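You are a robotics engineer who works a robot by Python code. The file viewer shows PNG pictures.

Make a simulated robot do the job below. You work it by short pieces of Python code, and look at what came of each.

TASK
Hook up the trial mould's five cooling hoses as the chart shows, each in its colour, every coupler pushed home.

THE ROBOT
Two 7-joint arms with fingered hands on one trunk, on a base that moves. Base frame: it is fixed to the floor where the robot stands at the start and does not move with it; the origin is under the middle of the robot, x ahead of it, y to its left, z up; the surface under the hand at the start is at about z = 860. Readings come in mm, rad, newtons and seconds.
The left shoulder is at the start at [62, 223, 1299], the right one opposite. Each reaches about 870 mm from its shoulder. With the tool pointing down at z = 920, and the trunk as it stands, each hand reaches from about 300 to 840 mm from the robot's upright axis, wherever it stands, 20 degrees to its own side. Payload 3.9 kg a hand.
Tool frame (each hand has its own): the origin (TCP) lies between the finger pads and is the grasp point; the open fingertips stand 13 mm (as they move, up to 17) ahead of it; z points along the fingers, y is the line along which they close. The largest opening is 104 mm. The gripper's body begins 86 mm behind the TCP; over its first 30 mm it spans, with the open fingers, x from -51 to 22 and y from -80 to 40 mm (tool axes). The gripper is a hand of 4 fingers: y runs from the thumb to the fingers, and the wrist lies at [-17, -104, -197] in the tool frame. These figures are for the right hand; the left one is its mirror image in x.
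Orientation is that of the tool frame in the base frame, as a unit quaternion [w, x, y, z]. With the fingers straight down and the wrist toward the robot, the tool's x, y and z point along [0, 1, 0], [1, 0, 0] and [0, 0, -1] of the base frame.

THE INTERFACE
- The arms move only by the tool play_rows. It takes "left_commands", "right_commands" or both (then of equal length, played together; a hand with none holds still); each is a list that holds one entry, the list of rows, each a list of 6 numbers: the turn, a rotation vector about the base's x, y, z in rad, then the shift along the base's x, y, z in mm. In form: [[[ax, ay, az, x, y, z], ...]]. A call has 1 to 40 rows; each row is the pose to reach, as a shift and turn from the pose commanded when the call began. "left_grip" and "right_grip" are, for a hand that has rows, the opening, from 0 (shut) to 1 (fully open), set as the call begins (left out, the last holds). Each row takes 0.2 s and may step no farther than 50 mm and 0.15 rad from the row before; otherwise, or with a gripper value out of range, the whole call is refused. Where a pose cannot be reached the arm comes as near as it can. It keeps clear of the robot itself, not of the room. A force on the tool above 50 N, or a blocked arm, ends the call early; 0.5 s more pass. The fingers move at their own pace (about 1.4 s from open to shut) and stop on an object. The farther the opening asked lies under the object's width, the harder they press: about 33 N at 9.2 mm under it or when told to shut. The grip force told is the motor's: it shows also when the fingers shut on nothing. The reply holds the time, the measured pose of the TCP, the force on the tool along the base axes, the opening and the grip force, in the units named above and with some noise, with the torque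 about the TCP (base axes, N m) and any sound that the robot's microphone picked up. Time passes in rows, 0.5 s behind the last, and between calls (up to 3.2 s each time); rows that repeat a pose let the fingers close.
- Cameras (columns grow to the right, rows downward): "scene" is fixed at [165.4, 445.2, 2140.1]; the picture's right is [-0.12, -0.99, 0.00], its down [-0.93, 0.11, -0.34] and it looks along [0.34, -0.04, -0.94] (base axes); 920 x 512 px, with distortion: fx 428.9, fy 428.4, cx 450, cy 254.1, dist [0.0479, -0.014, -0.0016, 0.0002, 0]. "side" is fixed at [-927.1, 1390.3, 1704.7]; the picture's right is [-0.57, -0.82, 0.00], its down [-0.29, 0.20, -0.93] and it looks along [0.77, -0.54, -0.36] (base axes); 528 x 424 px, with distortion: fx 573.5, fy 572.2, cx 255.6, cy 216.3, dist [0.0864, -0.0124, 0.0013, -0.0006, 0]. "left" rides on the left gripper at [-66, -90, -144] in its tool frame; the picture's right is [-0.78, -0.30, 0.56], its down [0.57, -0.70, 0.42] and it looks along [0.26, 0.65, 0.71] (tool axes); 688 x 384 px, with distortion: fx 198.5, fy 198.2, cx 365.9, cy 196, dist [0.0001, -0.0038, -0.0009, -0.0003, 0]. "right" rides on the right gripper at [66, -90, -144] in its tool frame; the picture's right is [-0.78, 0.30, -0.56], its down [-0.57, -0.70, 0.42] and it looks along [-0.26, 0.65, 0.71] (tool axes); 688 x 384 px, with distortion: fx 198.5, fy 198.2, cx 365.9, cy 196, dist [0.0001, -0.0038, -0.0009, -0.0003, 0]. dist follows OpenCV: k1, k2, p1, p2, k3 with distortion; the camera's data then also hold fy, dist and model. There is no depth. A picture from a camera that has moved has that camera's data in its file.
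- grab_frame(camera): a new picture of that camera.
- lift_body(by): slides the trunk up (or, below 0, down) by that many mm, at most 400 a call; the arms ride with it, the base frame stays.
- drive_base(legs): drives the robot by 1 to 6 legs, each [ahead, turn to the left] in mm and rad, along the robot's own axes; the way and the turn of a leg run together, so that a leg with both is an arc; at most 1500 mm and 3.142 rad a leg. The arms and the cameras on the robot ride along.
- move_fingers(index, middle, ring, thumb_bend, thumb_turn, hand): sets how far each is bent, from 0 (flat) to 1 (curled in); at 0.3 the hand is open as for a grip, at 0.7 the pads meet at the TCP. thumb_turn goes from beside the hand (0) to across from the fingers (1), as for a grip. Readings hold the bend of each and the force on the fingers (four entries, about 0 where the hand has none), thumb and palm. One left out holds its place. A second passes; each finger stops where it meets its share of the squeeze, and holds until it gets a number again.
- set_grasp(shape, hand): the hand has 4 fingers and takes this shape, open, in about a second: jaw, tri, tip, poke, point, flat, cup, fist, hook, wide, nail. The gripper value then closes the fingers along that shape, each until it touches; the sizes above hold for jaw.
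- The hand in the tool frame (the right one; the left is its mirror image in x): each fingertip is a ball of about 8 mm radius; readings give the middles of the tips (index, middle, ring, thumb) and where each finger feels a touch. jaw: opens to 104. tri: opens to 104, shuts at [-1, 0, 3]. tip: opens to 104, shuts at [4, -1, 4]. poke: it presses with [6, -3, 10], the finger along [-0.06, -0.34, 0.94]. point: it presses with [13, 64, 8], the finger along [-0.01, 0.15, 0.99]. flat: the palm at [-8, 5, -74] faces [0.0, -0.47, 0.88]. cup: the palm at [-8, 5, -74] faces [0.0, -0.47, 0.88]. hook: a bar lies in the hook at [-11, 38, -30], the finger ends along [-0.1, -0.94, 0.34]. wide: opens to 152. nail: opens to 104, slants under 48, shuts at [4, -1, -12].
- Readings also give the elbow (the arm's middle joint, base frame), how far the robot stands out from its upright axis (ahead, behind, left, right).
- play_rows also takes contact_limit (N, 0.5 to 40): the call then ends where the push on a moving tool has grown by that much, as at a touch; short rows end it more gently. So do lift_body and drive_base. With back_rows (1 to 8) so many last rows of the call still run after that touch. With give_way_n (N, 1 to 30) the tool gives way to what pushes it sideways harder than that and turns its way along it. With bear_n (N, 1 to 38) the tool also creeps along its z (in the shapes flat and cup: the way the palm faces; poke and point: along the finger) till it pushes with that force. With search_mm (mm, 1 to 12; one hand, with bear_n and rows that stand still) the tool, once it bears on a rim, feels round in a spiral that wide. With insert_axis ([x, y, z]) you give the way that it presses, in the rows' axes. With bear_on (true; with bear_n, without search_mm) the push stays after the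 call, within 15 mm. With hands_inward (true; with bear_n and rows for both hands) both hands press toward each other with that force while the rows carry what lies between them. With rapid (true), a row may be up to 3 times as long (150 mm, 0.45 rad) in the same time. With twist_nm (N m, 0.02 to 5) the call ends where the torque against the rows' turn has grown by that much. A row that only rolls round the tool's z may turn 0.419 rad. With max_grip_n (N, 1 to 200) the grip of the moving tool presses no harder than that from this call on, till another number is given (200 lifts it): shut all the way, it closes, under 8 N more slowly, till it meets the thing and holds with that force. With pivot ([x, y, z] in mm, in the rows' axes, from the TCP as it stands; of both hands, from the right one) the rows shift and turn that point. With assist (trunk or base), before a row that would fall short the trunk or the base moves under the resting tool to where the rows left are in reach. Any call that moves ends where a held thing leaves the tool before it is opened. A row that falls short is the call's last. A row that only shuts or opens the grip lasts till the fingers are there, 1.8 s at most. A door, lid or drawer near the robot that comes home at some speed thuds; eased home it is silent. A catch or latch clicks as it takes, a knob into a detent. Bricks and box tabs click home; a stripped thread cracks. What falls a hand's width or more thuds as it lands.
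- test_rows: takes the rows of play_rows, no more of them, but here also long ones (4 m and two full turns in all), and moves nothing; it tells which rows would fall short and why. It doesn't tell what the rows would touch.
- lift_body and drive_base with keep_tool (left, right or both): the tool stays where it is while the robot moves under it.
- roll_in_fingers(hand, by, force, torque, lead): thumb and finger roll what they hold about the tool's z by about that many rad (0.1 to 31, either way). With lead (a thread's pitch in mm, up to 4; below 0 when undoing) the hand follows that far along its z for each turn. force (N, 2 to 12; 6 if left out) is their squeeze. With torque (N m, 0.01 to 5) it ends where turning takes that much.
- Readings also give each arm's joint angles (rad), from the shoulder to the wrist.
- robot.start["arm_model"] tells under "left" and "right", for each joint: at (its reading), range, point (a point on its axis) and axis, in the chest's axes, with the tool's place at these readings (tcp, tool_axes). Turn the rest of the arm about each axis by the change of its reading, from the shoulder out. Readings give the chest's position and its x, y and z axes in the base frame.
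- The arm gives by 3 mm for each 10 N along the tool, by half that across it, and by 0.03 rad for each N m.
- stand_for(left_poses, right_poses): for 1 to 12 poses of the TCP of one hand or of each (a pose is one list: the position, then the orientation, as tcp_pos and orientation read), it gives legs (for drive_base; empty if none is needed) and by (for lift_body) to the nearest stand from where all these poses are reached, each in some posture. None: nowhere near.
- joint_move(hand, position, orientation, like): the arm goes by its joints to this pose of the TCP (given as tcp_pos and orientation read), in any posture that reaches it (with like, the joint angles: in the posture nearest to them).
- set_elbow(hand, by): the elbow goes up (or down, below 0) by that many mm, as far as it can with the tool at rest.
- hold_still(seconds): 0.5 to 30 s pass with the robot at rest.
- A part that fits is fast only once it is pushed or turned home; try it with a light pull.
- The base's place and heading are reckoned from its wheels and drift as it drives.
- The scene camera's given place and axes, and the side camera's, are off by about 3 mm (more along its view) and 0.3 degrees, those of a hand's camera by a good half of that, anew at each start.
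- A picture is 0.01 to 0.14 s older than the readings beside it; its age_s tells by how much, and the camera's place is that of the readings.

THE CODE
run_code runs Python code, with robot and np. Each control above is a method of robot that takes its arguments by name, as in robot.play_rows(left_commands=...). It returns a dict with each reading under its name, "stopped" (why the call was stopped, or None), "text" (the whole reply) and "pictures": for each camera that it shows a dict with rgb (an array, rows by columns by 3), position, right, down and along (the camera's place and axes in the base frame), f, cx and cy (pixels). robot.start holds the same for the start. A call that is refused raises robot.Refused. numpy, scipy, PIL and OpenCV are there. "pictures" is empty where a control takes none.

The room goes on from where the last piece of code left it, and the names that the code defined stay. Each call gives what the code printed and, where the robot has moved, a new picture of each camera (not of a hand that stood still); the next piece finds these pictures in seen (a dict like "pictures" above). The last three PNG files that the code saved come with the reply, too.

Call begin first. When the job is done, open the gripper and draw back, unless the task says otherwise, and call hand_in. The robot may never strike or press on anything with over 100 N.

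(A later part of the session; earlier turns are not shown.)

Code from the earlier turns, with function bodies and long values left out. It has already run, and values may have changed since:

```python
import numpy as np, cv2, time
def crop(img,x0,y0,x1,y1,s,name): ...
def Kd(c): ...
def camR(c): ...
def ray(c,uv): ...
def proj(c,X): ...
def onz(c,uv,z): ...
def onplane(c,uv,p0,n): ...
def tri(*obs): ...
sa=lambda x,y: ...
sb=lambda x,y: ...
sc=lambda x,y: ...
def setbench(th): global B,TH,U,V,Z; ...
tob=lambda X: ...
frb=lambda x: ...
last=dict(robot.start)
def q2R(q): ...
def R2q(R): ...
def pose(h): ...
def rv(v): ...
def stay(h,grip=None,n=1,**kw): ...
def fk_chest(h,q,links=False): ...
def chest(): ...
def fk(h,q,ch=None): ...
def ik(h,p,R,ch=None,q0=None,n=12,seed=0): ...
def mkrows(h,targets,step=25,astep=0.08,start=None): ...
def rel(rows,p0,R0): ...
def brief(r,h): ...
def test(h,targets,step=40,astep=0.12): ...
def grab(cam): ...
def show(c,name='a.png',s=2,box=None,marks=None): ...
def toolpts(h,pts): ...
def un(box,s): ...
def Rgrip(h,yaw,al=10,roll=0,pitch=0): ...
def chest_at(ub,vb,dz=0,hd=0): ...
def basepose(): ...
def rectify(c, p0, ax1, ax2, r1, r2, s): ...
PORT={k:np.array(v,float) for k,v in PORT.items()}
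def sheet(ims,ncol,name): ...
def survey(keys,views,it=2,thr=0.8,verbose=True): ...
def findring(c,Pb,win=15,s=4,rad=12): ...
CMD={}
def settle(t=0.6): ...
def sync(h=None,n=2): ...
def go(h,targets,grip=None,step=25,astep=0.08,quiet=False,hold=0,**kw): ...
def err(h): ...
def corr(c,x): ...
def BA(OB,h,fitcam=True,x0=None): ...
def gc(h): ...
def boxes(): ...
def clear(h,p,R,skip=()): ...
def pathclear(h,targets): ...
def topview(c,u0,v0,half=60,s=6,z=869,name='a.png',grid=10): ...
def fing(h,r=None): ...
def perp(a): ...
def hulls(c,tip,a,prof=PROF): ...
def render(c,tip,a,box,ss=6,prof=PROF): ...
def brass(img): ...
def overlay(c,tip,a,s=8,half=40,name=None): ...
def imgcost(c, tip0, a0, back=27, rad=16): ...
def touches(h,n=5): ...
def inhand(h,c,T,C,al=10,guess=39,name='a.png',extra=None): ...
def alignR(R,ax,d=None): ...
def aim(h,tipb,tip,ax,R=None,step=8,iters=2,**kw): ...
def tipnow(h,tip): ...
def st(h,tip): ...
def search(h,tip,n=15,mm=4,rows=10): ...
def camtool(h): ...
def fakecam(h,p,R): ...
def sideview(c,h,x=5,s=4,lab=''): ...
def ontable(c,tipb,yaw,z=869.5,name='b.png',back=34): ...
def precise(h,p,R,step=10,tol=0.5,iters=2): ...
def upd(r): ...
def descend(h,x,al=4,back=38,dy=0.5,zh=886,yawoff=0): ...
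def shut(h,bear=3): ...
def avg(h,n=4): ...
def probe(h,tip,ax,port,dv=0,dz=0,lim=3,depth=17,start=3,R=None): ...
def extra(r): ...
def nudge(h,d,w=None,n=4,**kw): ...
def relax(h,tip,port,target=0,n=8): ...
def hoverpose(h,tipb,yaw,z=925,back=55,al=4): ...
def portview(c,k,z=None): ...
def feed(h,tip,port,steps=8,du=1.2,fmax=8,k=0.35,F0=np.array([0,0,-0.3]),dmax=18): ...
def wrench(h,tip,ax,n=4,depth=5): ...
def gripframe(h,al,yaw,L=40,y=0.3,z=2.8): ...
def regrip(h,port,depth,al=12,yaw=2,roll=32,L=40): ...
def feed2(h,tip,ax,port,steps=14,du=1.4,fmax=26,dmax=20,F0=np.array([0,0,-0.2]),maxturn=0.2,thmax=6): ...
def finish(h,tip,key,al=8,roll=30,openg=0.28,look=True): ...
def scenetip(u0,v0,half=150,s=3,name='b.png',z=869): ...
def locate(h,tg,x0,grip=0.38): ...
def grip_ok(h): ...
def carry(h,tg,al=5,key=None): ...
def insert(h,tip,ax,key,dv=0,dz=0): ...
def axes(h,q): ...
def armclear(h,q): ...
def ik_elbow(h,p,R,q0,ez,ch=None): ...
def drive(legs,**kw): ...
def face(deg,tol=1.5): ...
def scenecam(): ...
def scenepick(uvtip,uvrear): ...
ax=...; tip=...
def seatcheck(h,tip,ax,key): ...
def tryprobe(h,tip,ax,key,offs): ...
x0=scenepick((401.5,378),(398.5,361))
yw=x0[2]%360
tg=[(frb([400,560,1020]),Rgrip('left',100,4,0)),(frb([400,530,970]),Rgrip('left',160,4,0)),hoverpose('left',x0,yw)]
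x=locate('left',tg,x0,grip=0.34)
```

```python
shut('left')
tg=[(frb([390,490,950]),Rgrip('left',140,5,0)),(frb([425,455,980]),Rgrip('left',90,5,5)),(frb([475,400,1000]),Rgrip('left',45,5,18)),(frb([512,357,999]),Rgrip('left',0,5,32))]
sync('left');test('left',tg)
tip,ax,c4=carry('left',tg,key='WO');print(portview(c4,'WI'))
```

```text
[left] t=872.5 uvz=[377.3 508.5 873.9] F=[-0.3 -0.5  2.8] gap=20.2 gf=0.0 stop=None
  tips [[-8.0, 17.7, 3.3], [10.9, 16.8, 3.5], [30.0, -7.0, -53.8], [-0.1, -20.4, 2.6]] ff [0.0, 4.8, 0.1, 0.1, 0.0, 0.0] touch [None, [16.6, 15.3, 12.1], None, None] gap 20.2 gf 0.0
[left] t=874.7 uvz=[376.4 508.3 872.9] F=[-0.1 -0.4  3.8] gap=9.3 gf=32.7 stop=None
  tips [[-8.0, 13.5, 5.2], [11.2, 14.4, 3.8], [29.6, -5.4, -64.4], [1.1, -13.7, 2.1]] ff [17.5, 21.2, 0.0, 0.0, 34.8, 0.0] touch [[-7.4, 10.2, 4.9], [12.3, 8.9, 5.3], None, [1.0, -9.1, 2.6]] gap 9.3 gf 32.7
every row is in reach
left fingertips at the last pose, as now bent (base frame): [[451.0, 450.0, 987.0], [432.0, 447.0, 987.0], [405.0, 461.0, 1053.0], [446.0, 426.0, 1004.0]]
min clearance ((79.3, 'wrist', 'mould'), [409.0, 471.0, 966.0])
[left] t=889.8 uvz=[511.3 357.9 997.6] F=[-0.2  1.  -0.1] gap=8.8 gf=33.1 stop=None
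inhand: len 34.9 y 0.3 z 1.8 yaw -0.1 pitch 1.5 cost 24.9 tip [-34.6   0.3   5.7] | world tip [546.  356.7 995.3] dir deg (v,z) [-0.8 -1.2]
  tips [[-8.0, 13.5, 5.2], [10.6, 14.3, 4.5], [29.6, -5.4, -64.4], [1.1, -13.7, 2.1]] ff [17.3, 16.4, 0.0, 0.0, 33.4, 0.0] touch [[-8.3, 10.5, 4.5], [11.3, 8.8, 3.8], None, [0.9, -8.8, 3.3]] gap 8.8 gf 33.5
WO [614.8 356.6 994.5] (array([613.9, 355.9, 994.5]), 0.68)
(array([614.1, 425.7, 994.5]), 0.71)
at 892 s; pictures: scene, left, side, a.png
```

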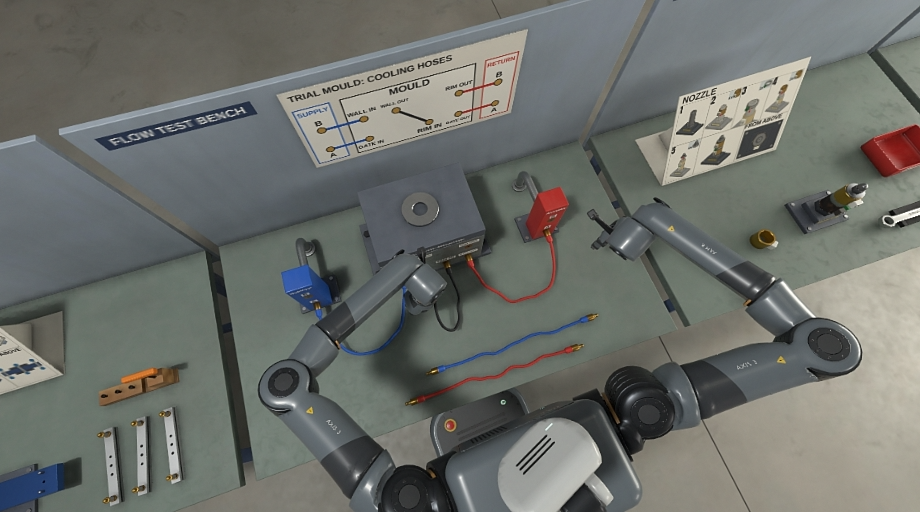

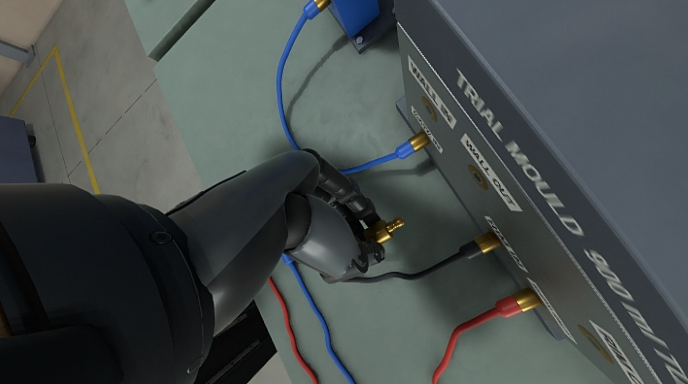

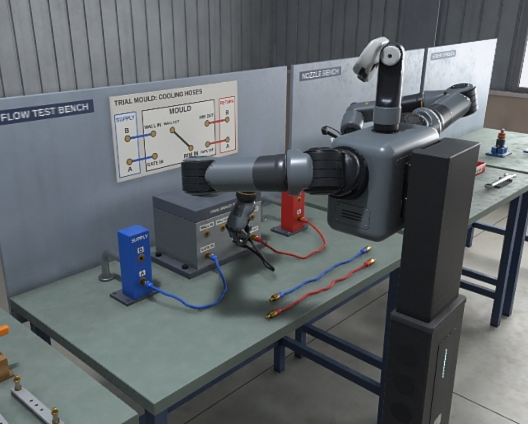

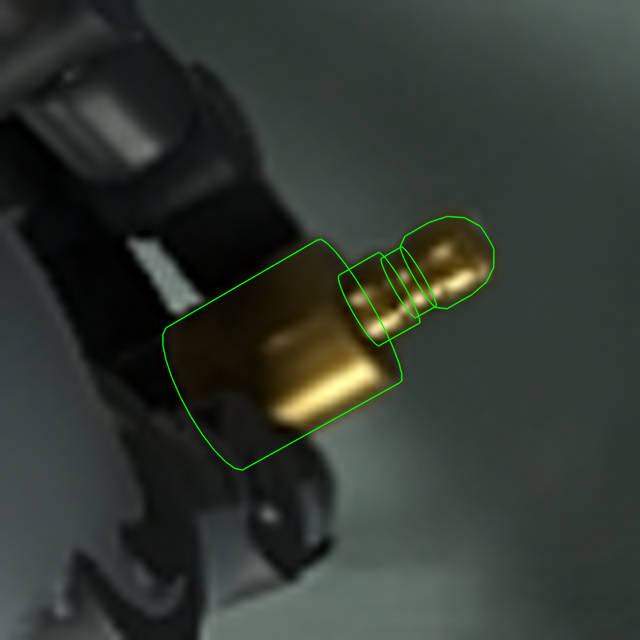

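```python
PORT['WO']=np.array([614.2,356.0,994.5]);PORT['WI']=np.array([614.2,426.0,994.5])
R=alignR(pose('left')[1],ax);print(clear('left',frb(PORT['WO']+[11,0,0])-R@tip,R))
aim('left',PORT['WO']+[-14,0,-0.5],tip,ax,iters=0,contact_limit=6)
if tryprobe('left',tip,ax,'WO',[(0,-0.5),(0,-2.3),(0,1.5)]):
    ok=feed2('left',tip,ax,PORT['WO'],steps=16,fmax=11,thmax=4.5);print(ok,clear('left',*pose('left')))
```

```text
[(6.2, 'pipI', 'mould'), (6.3, 'dipI', 'mould'), (7.3, 'tipI', 'mould')]
tip at [600.1 356.9 993.3] dir [-0.4 -0.1] F [ 0.1 -0.1 -0.8]
probe from [-3.7 -0.5  0.4] -> depth/off [5.3 0.7 0.6] F [-1.2 -0.6  0.6] gf 32.3 stopped []
0 off [5.4 0.8 0.5] F [-2.6 -1.1  0.7] Myz [ 11. -18.] turn [0. 0.] gf 32.8 tz [3.8, 3.6, None, 3.0] thx 1.1 []
1 off [ 6.3 -0.6  1. ] F [-4.7 -0.4  0.2] Myz [-1. 19.] turn [ 0.  -0.1] gf 33.1 tz [4.3, 4.2, None, 2.5] thx 1.1 []
2 off [9.  0.4 1.2] F [-4.3 -0.4  0.2] Myz [-28.   4.] turn [0. 0.] gf 33.0 tz [4.4, 4.1, None, 2.6] thx 1.1 []
3 off [9.6 0.9 1.1] F [-4.  -0.4 -0.7] Myz [-25.  28.] turn [-0.2  0. ] gf 33.1 tz [3.9, 3.5, None, 2.8] thx 1.1 []
4 off [9.4 0.7 1.3] F [-4.9 -0.3  0.6] Myz [20. 35.] turn [-0.3  0.5] gf 33.4 tz [3.6, 3.6, None, 3.3] thx 0.0 []
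5 off [9.9 0.4 1.3] F [-7.7 -0.4  0.3] Myz [20. -7.] turn [-0.3  1.2] gf 32.7 tz [3.8, 4.1, None, 2.4] thx 0.0 []
6 off [11.6  0.2  1.8] F [-10.   -0.4   0.4] Myz [ 49. -14.] turn [-0.2  1.2] gf 33.2 tz [4.3, 4.1, None, 2.6] thx 0.0 []
7 off [11.9  0.4  0.6] F [-11.5   0.4   0.6] Myz [ 32. -61.] turn [0.3 1.2] gf 32.7 tz [3.2, 3.9, None, 2.5] thx 1.4 []
False [(3.6, 'pipI', 'mould'), (4.3, 'dipI', 'mould'), (4.6, 'mcpI', 'mould')]
at 917 s; pictures: scene, left, side
```

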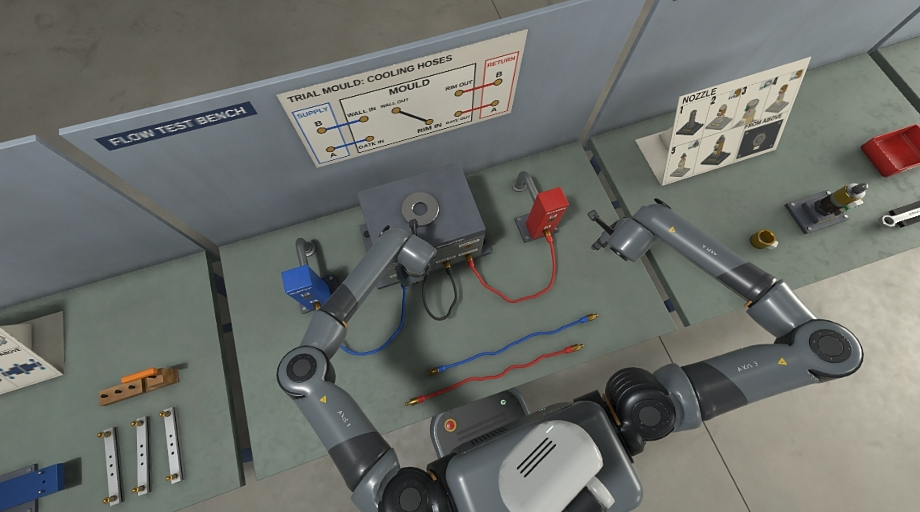

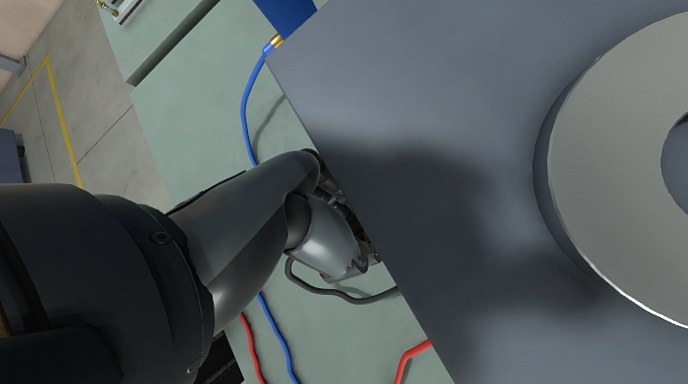

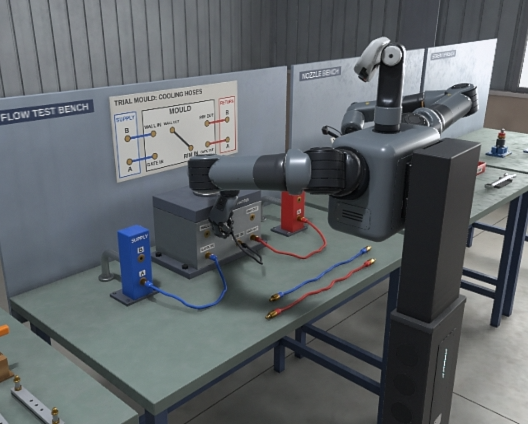

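```python
def slideback(h,tip,ax,key,by,pitch=4):
    for i in range(5):
        settle(0.5);F=tob(last[h+'_mean force'])-[-1.5,0,-0.3]
        if abs(F[0])<1.3 and np.abs(F[1:]).max()<1.2: break
        nudge(h,np.clip(F*[0.5,0.25,0.25],-4,4),n=2)
    print('relaxed',tipnow(h,tip)-PORT[key],tob(last[h+'_mean force']))
    stay(h,0.25,n=4);sync(h,2);p,R=CMD[h];tw=p+R@tip;aw=R@ax
    R2=rv(R[:,1]*np.radians(pitch)*(1 if h=='right' else -1))@R
    g0=tip-ax*(tip@ax);gw=p+R@g0-aw*by;p2=gw-R2@g0
    precise(h,p2,R2,step=3);stay(h,0.2,n=2);stay(h,0.0,n=6);settle();fing(h);CMD[h]=None
    p,R=pose(h);t2,a2=R.T@(tw-p),R.T@aw;print('new tip',t2,'pitch %.1f'%np.degrees(np.arcsin(a2[2])),clear(h,p+U*5,R));return t2,a2
tip,ax=slideback('left',tip,ax,'WO',5)
assert grip_ok('left')
ok=feed2('left',tip,ax,PORT['WO'],steps=18,thmax=4.5);print(ok,clear('left',*pose('left')))
if ok: c6=finish('left',tip,'WO')
```

```text
relaxed [11.3  0.3  0.9] [-1.3  0.7 -0.7]
  tips [[-8.2, 14.8, 2.7], [10.9, 14.0, 2.8], [30.3, -5.2, -63.3], [-0.5, -11.4, 1.1]] ff [14.2, 14.6, 0.0, 0.0, 30.0, 0.0] touch [[-7.8, 11.0, 3.3], [10.7, 9.1, 1.6], None, [0.1, -7.1, 1.8]] gap 14.1 gf 32.8
new tip [-38.8   2.4   9. ] pitch 10.5 [(5.7, 'dipI', 'mould'), (6.2, 'tipI', 'mould'), (7.0, 'pipI', 'mould')]
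0 off [11.3 -0.5  0.1] F [-2.8 -0.8  1.1] Myz [-8. 41.] turn [0. 0.] gf 33.1 tz [3.2, 1.8, None, 2.1] thx 0.1 []
1 off [11.3 -1.   0.6] F [-5.  -0.1  0.6] Myz [17.  2.] turn [0.  0.9] gf 32.5 tz [2.1, 1.7, None, 2.9] thx 0.1 []
2 off [11.4 -1.1  0.9] F [-6.3  0.4 -0.3] Myz [-6. 38.] turn [0.  0.9] gf 32.6 tz [2.5, 1.8, None, 2.4] thx 0.1 []
3 off [11.  -0.5  1.9] F [-8.7 -0.1  0.8] Myz [-36.  18.] turn [0.  1.7] gf 33.1 tz [2.8, 1.6, None, 1.0] thx -0.8 []
4 off [11.3 -0.3  1.8] F [-10.1  -0.8   0.8] Myz [-11.  27.] turn [-0.3  1.8] gf 33.0 tz [2.2, 2.0, None, 2.3] thx -0.8 []
5 off [10.8 -0.   1.3] F [-12.1   0.1   0.5] Myz [-9. 18.] turn [-0.3  2.2] gf 33.0 tz [2.9, 2.2, None, 1.8] thx 0.3 []
6 off [11.2 -0.5  1.4] F [-13.4   0.7   0.2] Myz [-32.  35.] turn [-0.3  2.3] gf 32.5 tz [2.1, 2.3, None, 2.1] thx -0.5 []
7 off [13.2 -1.   2.5] F [-15.8   0.3   0.1] Myz [-17.  -1.] turn [-0.5  3. ] gf 32.4 tz [2.9, 1.8, None, 2.2] thx 0.0 []
8 off [15.7 -0.9  0.8] F [-11.6   0.6   0.3] Myz [23. 21.] turn [-0.5  3. ] gf 33.3 tz [2.4, 1.9, None, 2.4] thx -0.9 ['heard: snap']
True [(4.3, 'dipI', 'mould'), (4.9, 'pipI', 'mould'), (5.9, 'tipI', 'mould')]
  seated [15.9 -1.   1.1] [-13.9  -0.1   0.6]
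  target 4 off [15.3 -1.8  2.6] F [ 3.9 -0.6  0.5]
  target 0 off [15.9 -1.8  2.7] F [ 0.1  0.4 -0.5]
at 958 s; pictures: scene, left, side, a.png
```

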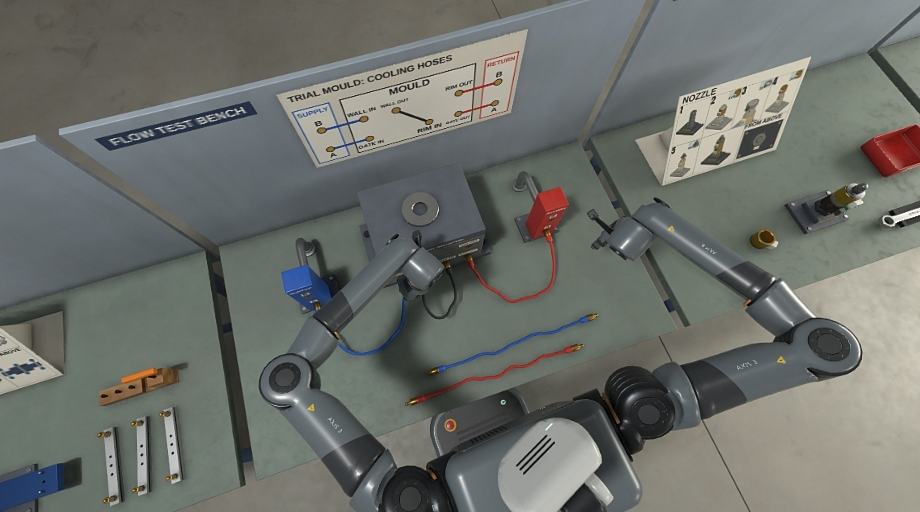

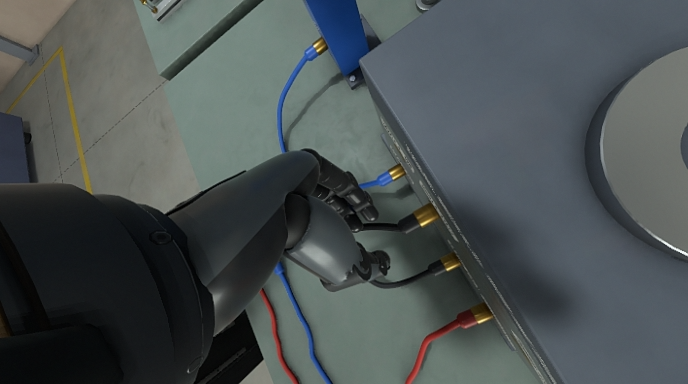

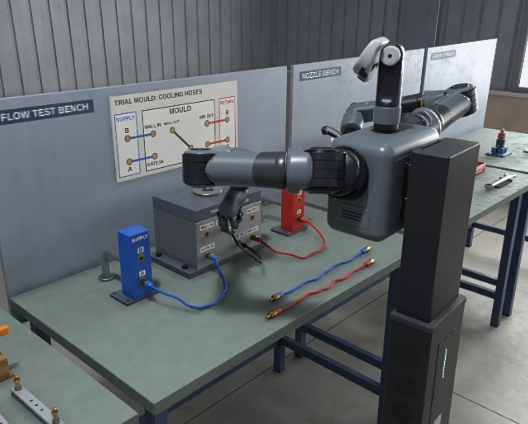

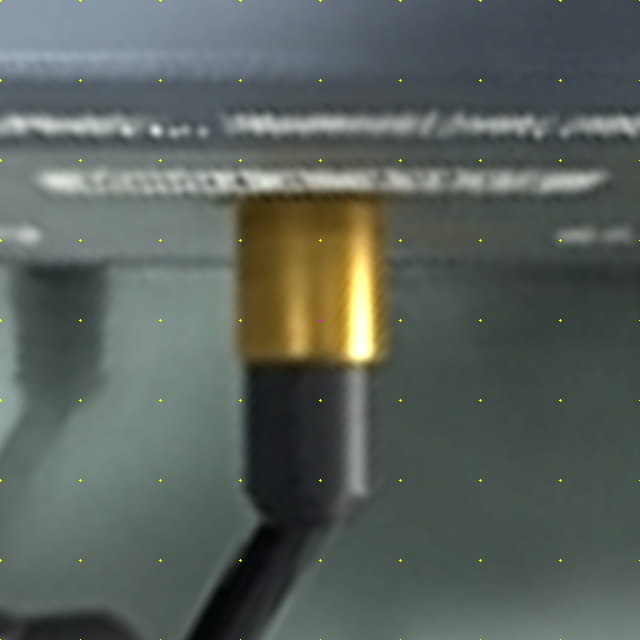

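```python
go('left',[(frb([480,400,1090]),None)])
go('left',[(frb([420,620,1100]),Rgrip('left',30,6,10))])
x0=scenepick((427,372.5),(445,367.5))
tg=[(frb([350,470,1020]),Rgrip('left',85,4,0)),hoverpose('left',x0,x0[2])]
test('left',tg+[hoverpose('left',x0,x0[2],872,38)]);pathclear('left',tg)
x=locate('left',tg,x0,grip=0.34)
```

```text
[left] t=959.6 uvz=[ 482.1  399.1 1089.3] F=[ 0.6 -0.1 -0.6] gap=30.5 gf=0.0 stop=None
[left] t=962.2 uvz=[ 419.1  623.5 1099.2] F=[-0.1  0.2 -0.4] gap=30.5 gf=0.0 stop=None
on table: tip [329.7 444.4] yaw 89.3 cost 1.0
every row is in reach
left fingertips at the last pose, as now bent (base frame): [[234.0, 459.0, 869.0], [238.0, 440.0, 868.0], [270.0, 422.0, 924.0], [280.0, 457.0, 869.0]]
min clearance ((130.2, 'wrist', 'mould'), [329.0, 389.0, 925.0])
[left] t=966.5 uvz=[328.6 391.6 924.4] F=[ 0.1  0.6 -0.1] gap=36.2 gf=0.0 stop=None
on table: tip [326.1 443. ] yaw 90.4 cost 5.5
[1.079, 0.74, -1.532, 1.682, -1.374, 1.52, 1.063] [ 337.3  664.  1233.7]
at 967 s; pictures: scene, left, side, c.png, b.png
```

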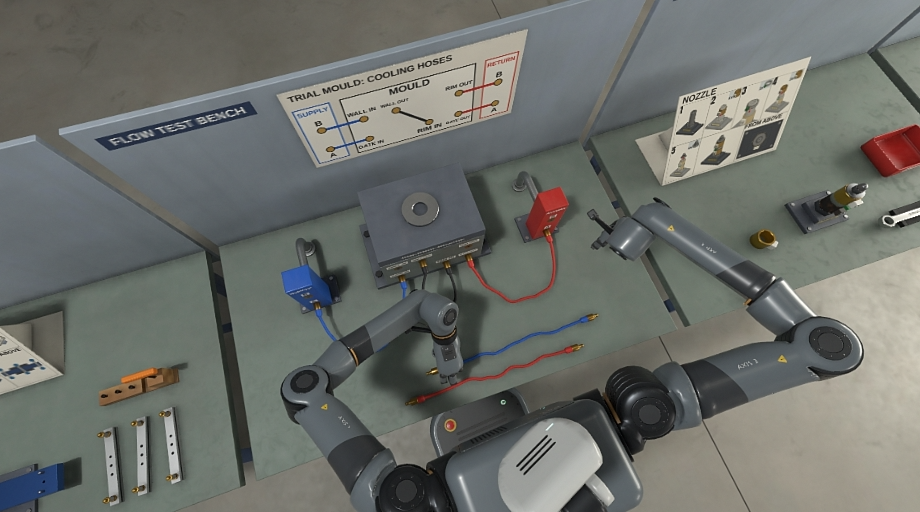

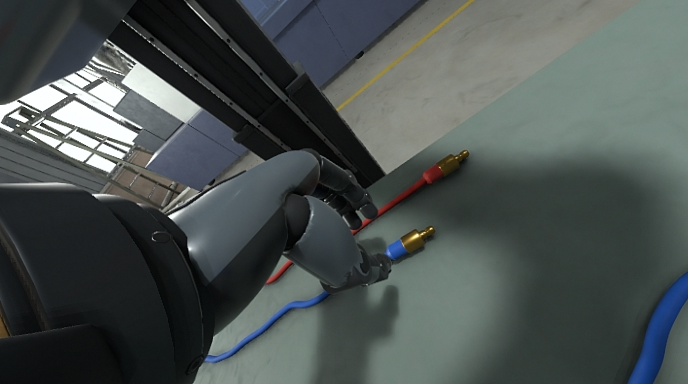

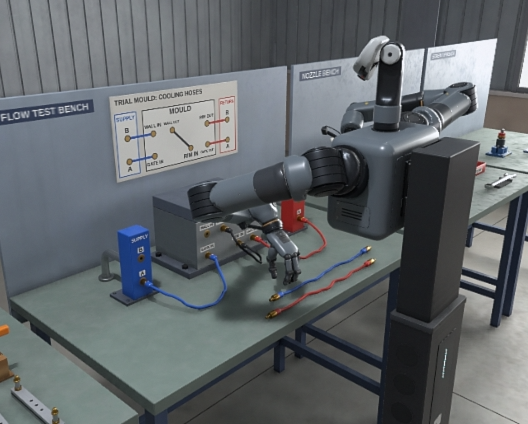

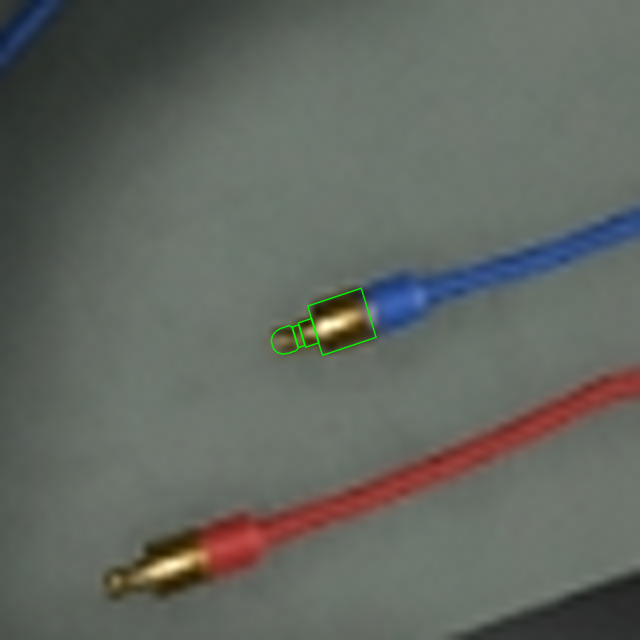

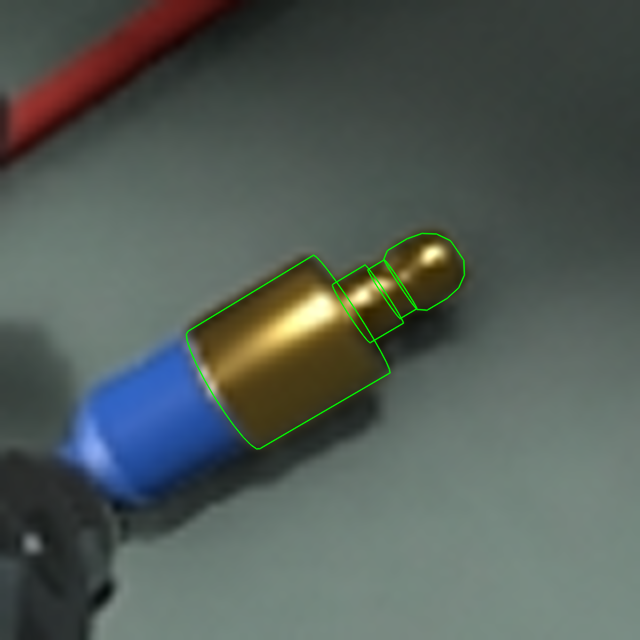

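```python
descend('left',x,al=5,back=39.5);shut('left')
tg=[(frb([340,560,950]),Rgrip('left',88,5,0)),(frb([370,680,980]),Rgrip('left',70,5,5)),(frb([450,700,1005]),Rgrip('left',30,5,20)),(frb([512,683,999]),Rgrip('left',0,5,32))]
sync('left');test('left',tg)
tip,ax,c4=carry('left',tg,key='SB')
```

```text
[(129.1, 'wrist', 'mould'), (169.8, 'cam2', 'mould'), (177.1, 'flange', 'mould')]
[left] t=974.6 uvz=[326.8 405.  874.4] F=[0.2 0.7 2.9] gap=35.4 gf=0.0 stop=None
  tips [[-8.8, 25.2, 4.3], [10.9, 25.3, 4.2], [29.9, -7.6, -54.7], [-0.1, -25.8, 3.0]] ff [0.1, 2.8, 0.0, 0.0, 0.0, 0.1] touch [None, [15.9, 22.7, 13.6], None, None] gap 35.4 gf 0.0
[left] t=977.9 uvz=[325.5 404.8 873.3] F=[0.  0.7 3.5] gap=18.9 gf=0.1 stop=None
  tips [[-7.2, 18.2, 3.3], [10.4, 16.9, 3.5], [30.0, -7.3, -53.8], [0.0, -19.3, 2.9]] ff [0.0, 5.1, 0.0, 0.1, 0.0, 0.0] touch [None, [15.8, 13.9, 11.6], None, None] gap 18.9 gf 0.1
[left] t=980.0 uvz=[325.4 404.4 872.7] F=[-0.6  0.   3.6] gap=10.6 gf=33.2 stop=None
  tips [[-8.3, 15.7, 3.1], [10.7, 13.7, 3.1], [30.0, -5.5, -64.1], [0.4, -11.8, 2.0]] ff [17.3, 17.1, 0.0, 0.0, 31.6, 0.0] touch [[-7.8, 11.0, 3.6], [11.9, 9.0, 3.9], None, [-1.1, -7.5, 2.2]] gap 10.6 gf 33.2
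every row is in reach
left fingertips at the last pose, as now bent (base frame): [[396.0, 773.0, 987.0], [377.0, 768.0, 988.0], [350.0, 782.0, 1053.0], [391.0, 749.0, 1003.0]]
min clearance ((86.2, 'dipI', 'sup'), [512.0, 683.0, 999.0])
Traceback (most recent call last):
  File "code92", line 5, in <module>
    tip,ax,c4=carry('left',tg,key='SB')
              ~~~~~^^^^^^^^^^^^^^^^^^^^
  File "code59", line 12, in carry
    go(h,tg[:1],step=8,quiet=True);assert grip_ok(h)
                                          ~~~~~~~^^^
AssertionError
at 983 s; pictures: scene, left, side
```

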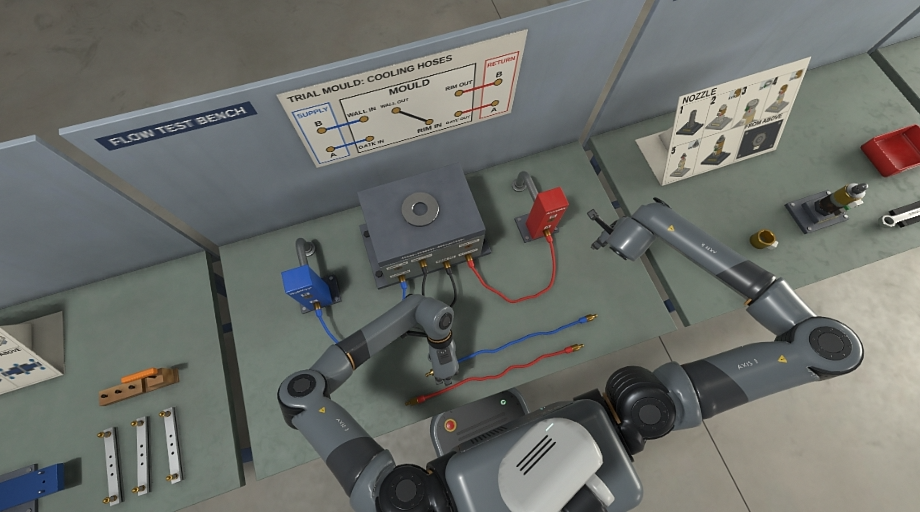

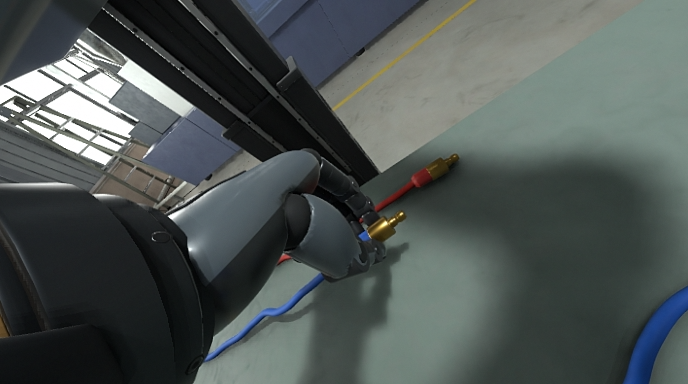

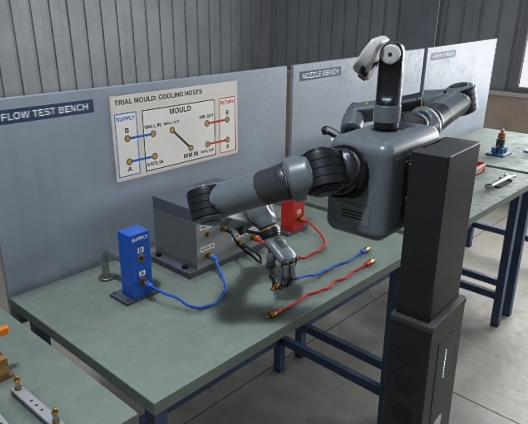

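```python
fing('left');settle();fing('left');settle();fing('left')
```

```text
tips [[-8.3, 15.7, 3.1], [11.1, 12.8, 2.6], [30.2, -3.4, -65.3], [-0.6, -12.5, 2.9]] ff [13.5, 8.7, 0.0, 0.1, 22.5, 0.0] touch [[-9.4, 11.0, 4.3], [11.0, 7.8, 3.0], None, [-1.1, -8.2, 3.3]] gap 11.1 gf 23.4
  tips [[-8.3, 15.7, 3.1], [11.1, 12.8, 2.6], [30.2, -3.4, -65.3], [-0.6, -12.5, 2.9]] ff [13.5, 8.7, 0.1, 0.0, 22.4, 0.0] touch [[-8.8, 10.9, 3.8], [10.9, 8.2, 3.1], None, [-2.1, -7.9, 2.5]] gap 11.1 gf 23.6
  tips [[-8.3, 15.7, 3.1], [11.1, 12.8, 2.6], [30.2, -3.4, -65.3], [-0.6, -12.5, 2.9]] ff [13.5, 8.8, 0.0, 0.0, 22.6, 0.1] touch [[-9.0, 11.2, 4.4], [10.8, 8.4, 2.8], None, [-1.0, -7.9, 3.0]] gap 11.1 gf 23.1
at 985 s; pictures: scene, side
```

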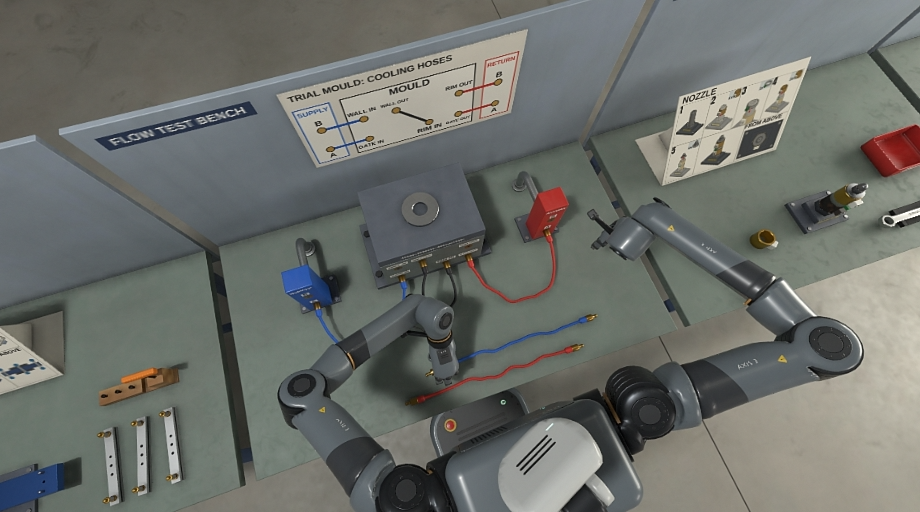

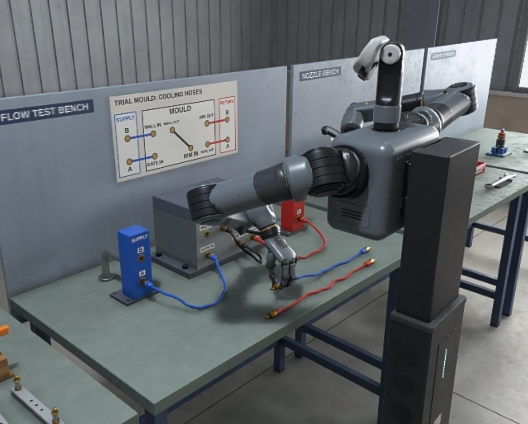

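```python
sync('left');p,R=CMD['left']
go('left',[(p-[0,0,30],None)],step=6,quiet=True);go('left',[(p-[0,0,46],None)],step=1.5,contact_limit=2.5,quiet=True)
stay('left',0.34,n=5);sync('left');p,R=CMD['left'];go('left',[(p+[0,0,20],None),hoverpose('left',x,x[2])],step=10,quiet=True);settle(0.8)
x=ontable(avg('left',2),x,x[2])
descend('left',x,al=3.5,back=39.5);shut('left',bear=4)
sync('left');go('left',[(CMD['left'][0]+[0,0,25],None)],step=6);settle(1);fing('left')
```

```text
on table: tip [321.5 444.3] yaw 95.3 cost 6.7
[(128.3, 'wrist', 'mould'), (176.5, 'flange', 'mould'), (176.9, 'cam2', 'mould')]
[left] t=1002.4 uvz=[323.2 404.6 873.3] F=[0.1 0.4 1.6] gap=35.6 gf=0.0 stop=None
  tips [[-9.6, 24.8, 4.2], [11.4, 24.8, 3.8], [30.0, -6.5, -53.7], [0.1, -27.3, 2.4]] ff [0.0, 1.8, 0.0, 0.0, 0.0, 0.0] touch [None, [15.9, 22.8, 12.8], None, None] gap 35.6 gf 0.0
[left] t=1005.3 uvz=[324.7 405.  872.4] F=[0.3 0.4 3.3] gap=20.7 gf=0.1 stop=None
  tips [[-8.1, 16.8, 3.0], [11.3, 16.3, 4.0], [29.2, -5.8, -61.9], [-0.3, -17.2, 1.8]] ff [0.4, 1.3, 0.0, 0.1, 3.3, 0.0] touch [[-7.9, 9.0, 3.3], [16.1, 13.7, 12.0], None, [-4.1, -18.4, 10.2]] gap 20.7 gf 0.1
[left] t=1007.1 uvz=[324.8 404.7 872.3] F=[0.1 0.3 3.5] gap=12.1 gf=33.6 stop=None
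  tips [[-7.0, 16.6, 4.2], [11.4, 14.5, 2.4], [29.4, -5.6, -62.7], [-0.5, -12.5, 1.3]] ff [15.1, 19.0, 0.0, 0.0, 31.3, 0.0] touch [[-8.0, 10.7, 2.9], [12.4, 9.0, 3.6], None, [-0.1, -7.4, 1.2]] gap 12.1 gf 33.6
[left] t=1009.6 uvz=[324.9 404.9 896. ] F=[0.  0.2 0.1] gap=11.9 gf=33.5 stop=None
  tips [[-7.0, 16.6, 4.2], [11.4, 14.5, 2.4], [30.0, -4.1, -64.3], [-0.5, -12.5, 1.3]] ff [15.8, 14.9, 0.1, 0.0, 30.9, 0.0] touch [[-8.8, 11.9, 3.0], [11.0, 9.4, 2.7], None, [0.8, -7.2, 2.1]] gap 12.3 gf 32.6
at 1011 s; pictures: scene, left, side, b.png
```

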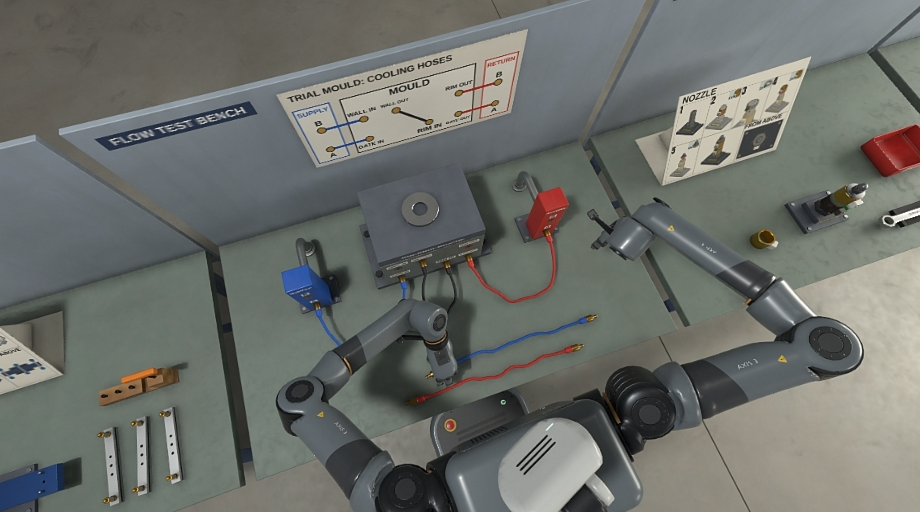

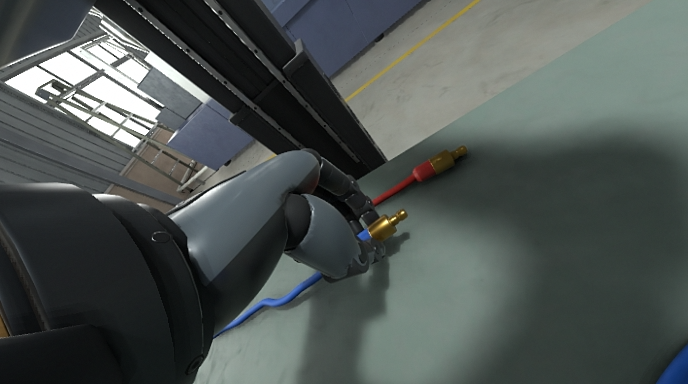

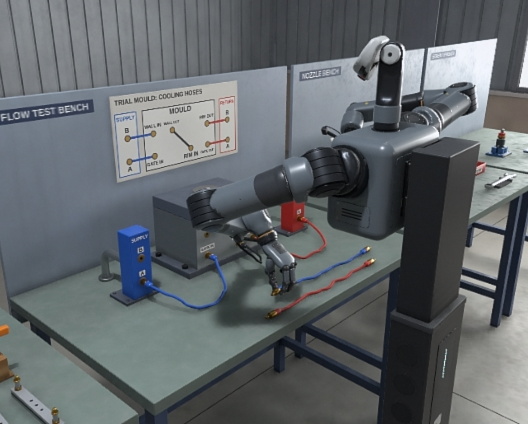

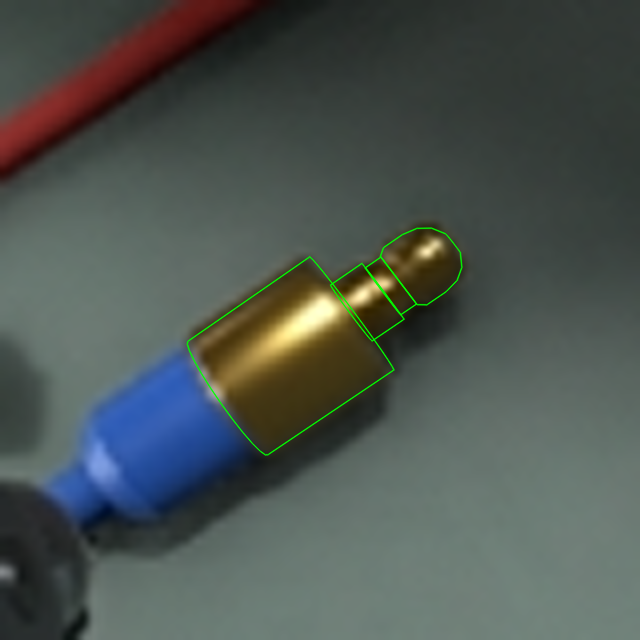

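```python
tg=[(frb([340,560,950]),Rgrip('left',88,4,0)),(frb([370,680,980]),Rgrip('left',70,4,5)),(frb([450,700,1005]),Rgrip('left',30,4,20)),(frb([512,683,999]),Rgrip('left',0,4,32))]
tip,ax,c4=carry('left',tg,al=3.5,key='SB')
```

```text
min clearance ((86.0, 'dipI', 'sup'), [512.0, 683.0, 999.0])
[left] t=1023.3 uvz=[511.7 682.4 998.6] F=[-0.6  0.  -0.5] gap=12.3 gf=33.3 stop=None
inhand: len 39.6 y 1.1 z 1.8 yaw 6.3 pitch 1.6 cost 18.6 tip [-39.2   5.4   5.2] | world tip [551.  686.  993.7] dir deg (v,z) [ 5.  -4.2]
  tips [[-7.7, 15.1, 3.0], [10.9, 12.4, 3.6], [30.0, -4.1, -64.3], [-0.2, -13.0, 2.1]] ff [15.8, 13.9, 0.1, 0.0, 29.8, 0.0] touch [[-8.3, 9.7, 3.1], [11.0, 7.9, 3.6], None, [-0.1, -8.7, 2.9]] gap 11.8 gf 33.4
SB [616.2 684.2 994.5] (array([616.2, 682. , 994.5]), 0.86)
at 1026 s; pictures: scene, left, side, a.png
```

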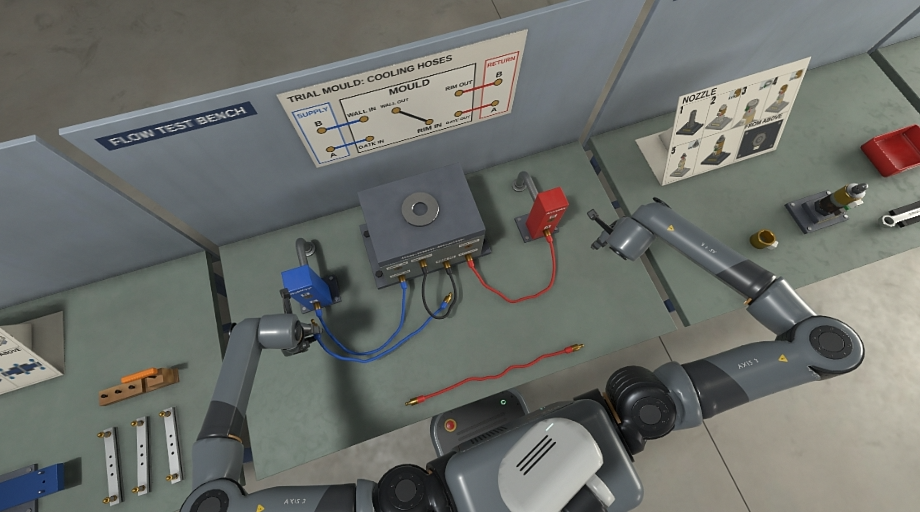

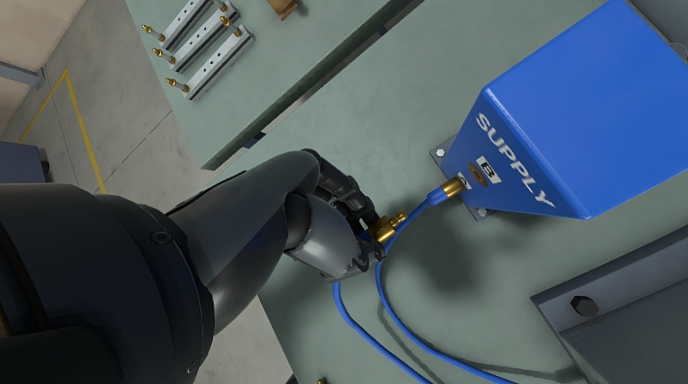

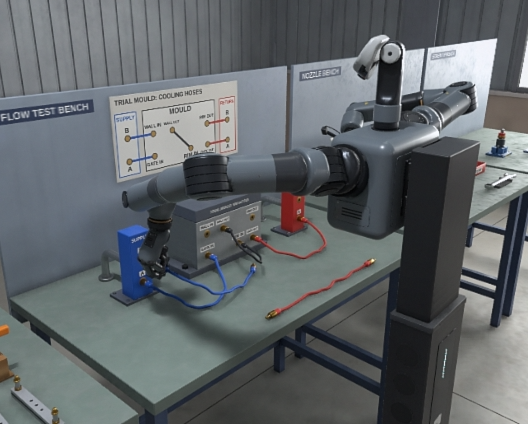

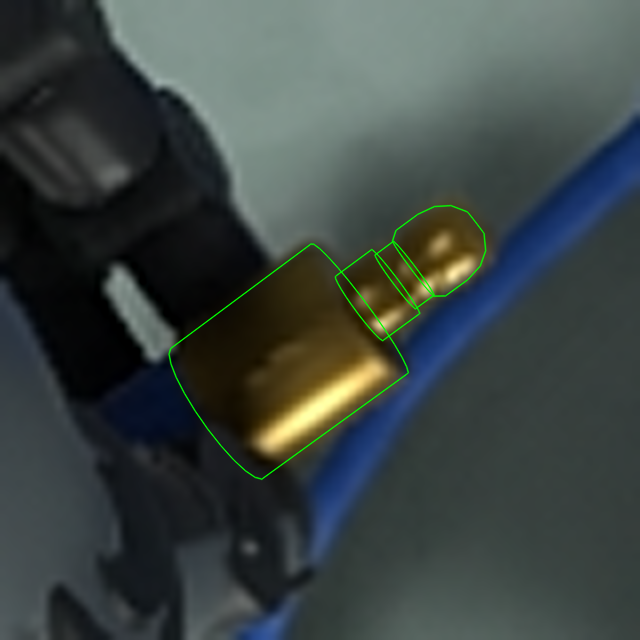

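```python
topview(scenecam(),450,480,half=280,s=2,grid=50);show(grab('side'),'b.png',6,(120,200,330,330))
```

```text
at 1026 s; pictures: a.png, b.png
```

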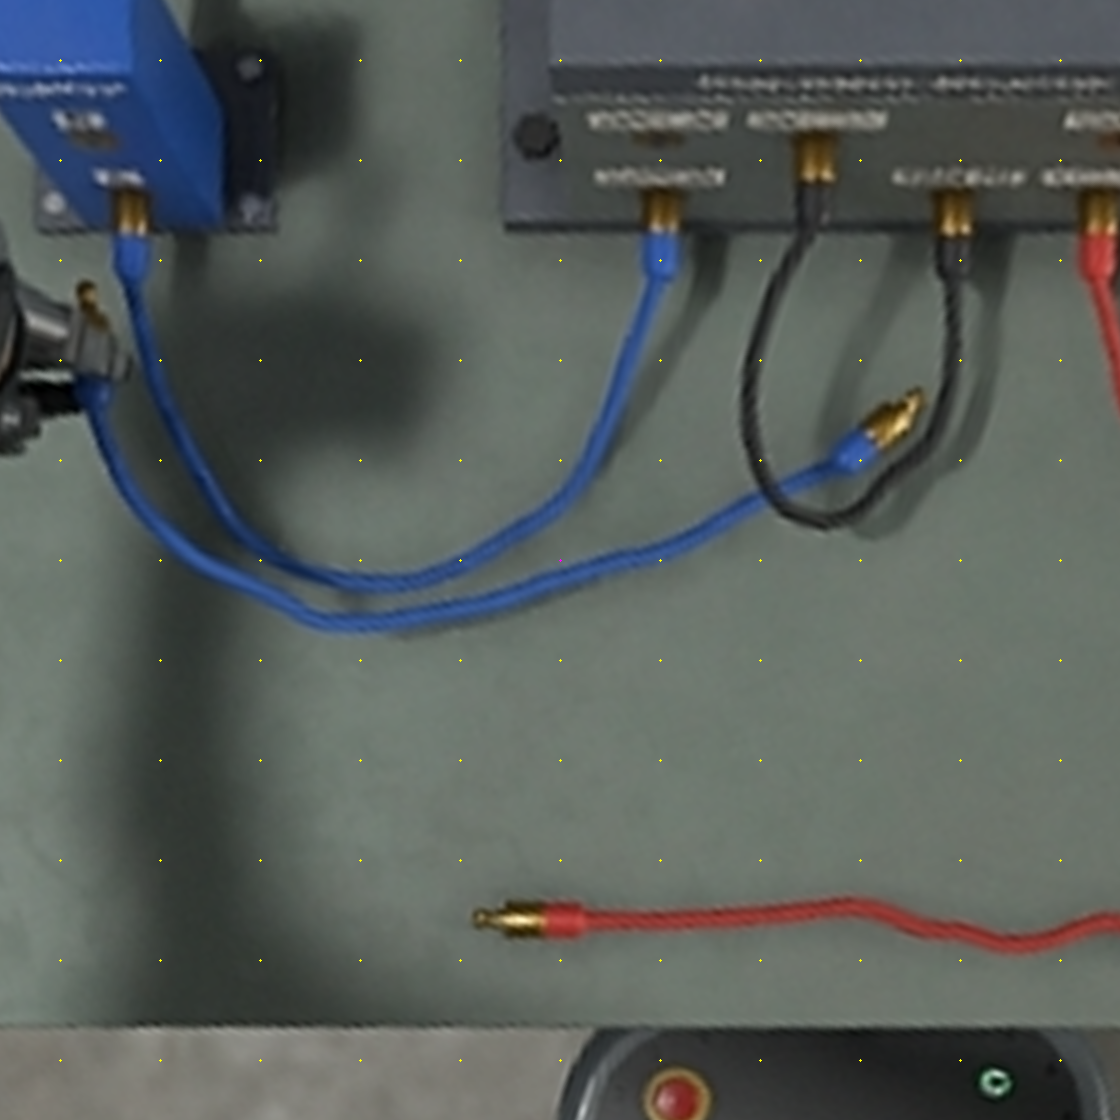

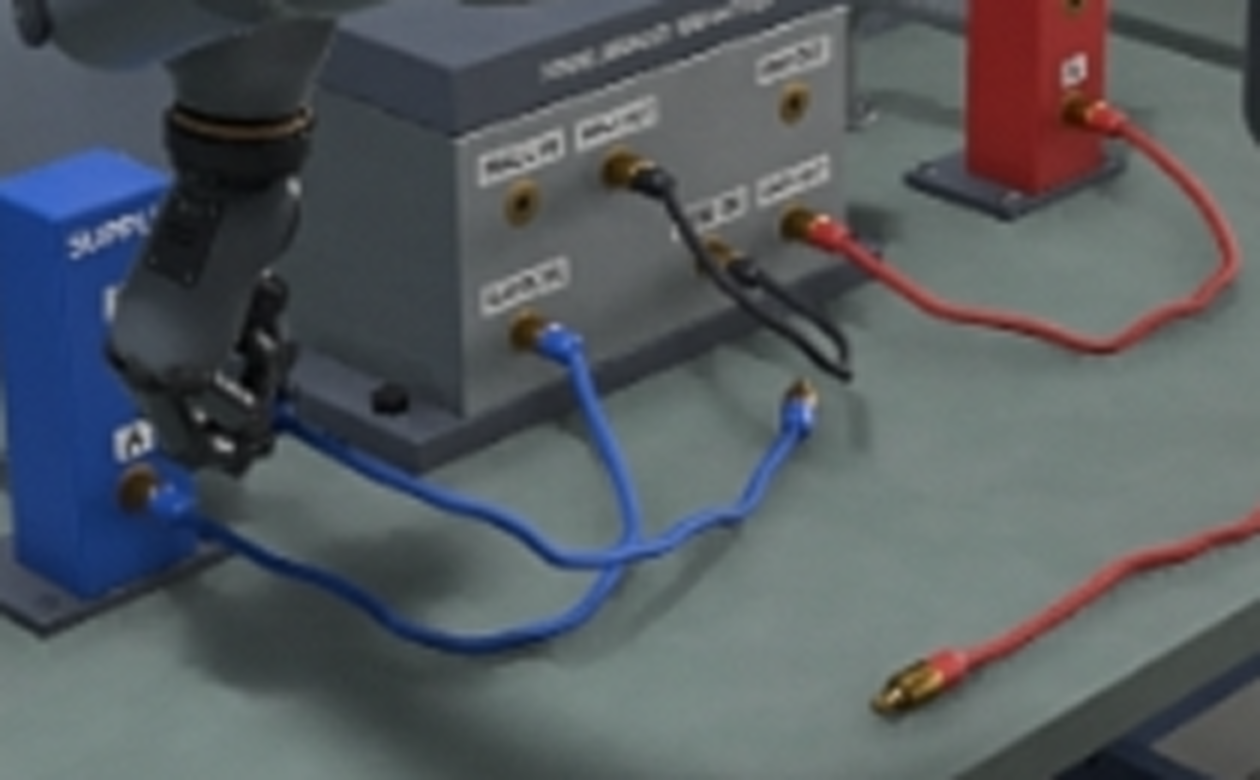

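```python
PORT['SB']=np.array([616.0,682.0,994.5]);PORT['SA']=np.array([616.0,682.0,919.5])
tg=[(frb([440,700,1000]),Rgrip('left',30,4,20)),(frb([360,740,960]),Rgrip('left',75,4,5)),(frb([325,800,915]),Rgrip('left',98,4,0)),(frb([320,850,890]),Rgrip('left',98,3.5,0))]
test('left',tg);go('left',tg,step=12,astep=0.06);settle(1);fing('left');topview(scenecam(),450,600,half=330,s=1.6,grid=50)
```

```text
every row is in reach
left fingertips at the last pose, as now bent (base frame): [[155.0, 895.0, 888.0], [162.0, 878.0, 887.0], [185.0, 861.0, 954.0], [184.0, 896.0, 889.0]]
[left] t=1033.7 uvz=[320.7 850.8 890.6] F=[-0.4 -0.6 -0.2] gap=11.7 gf=33.0 stop=None
  tips [[-7.7, 15.1, 3.0], [10.9, 12.4, 3.6], [30.0, -4.1, -64.3], [-0.2, -13.0, 2.1]] ff [15.8, 13.9, 0.0, 0.0, 30.1, 0.1] touch [[-8.0, 9.9, 2.4], [11.7, 7.6, 3.2], None, [0.5, -8.6, 2.1]] gap 11.7 gf 32.8
at 1035 s; pictures: scene, left, side, a.png
```

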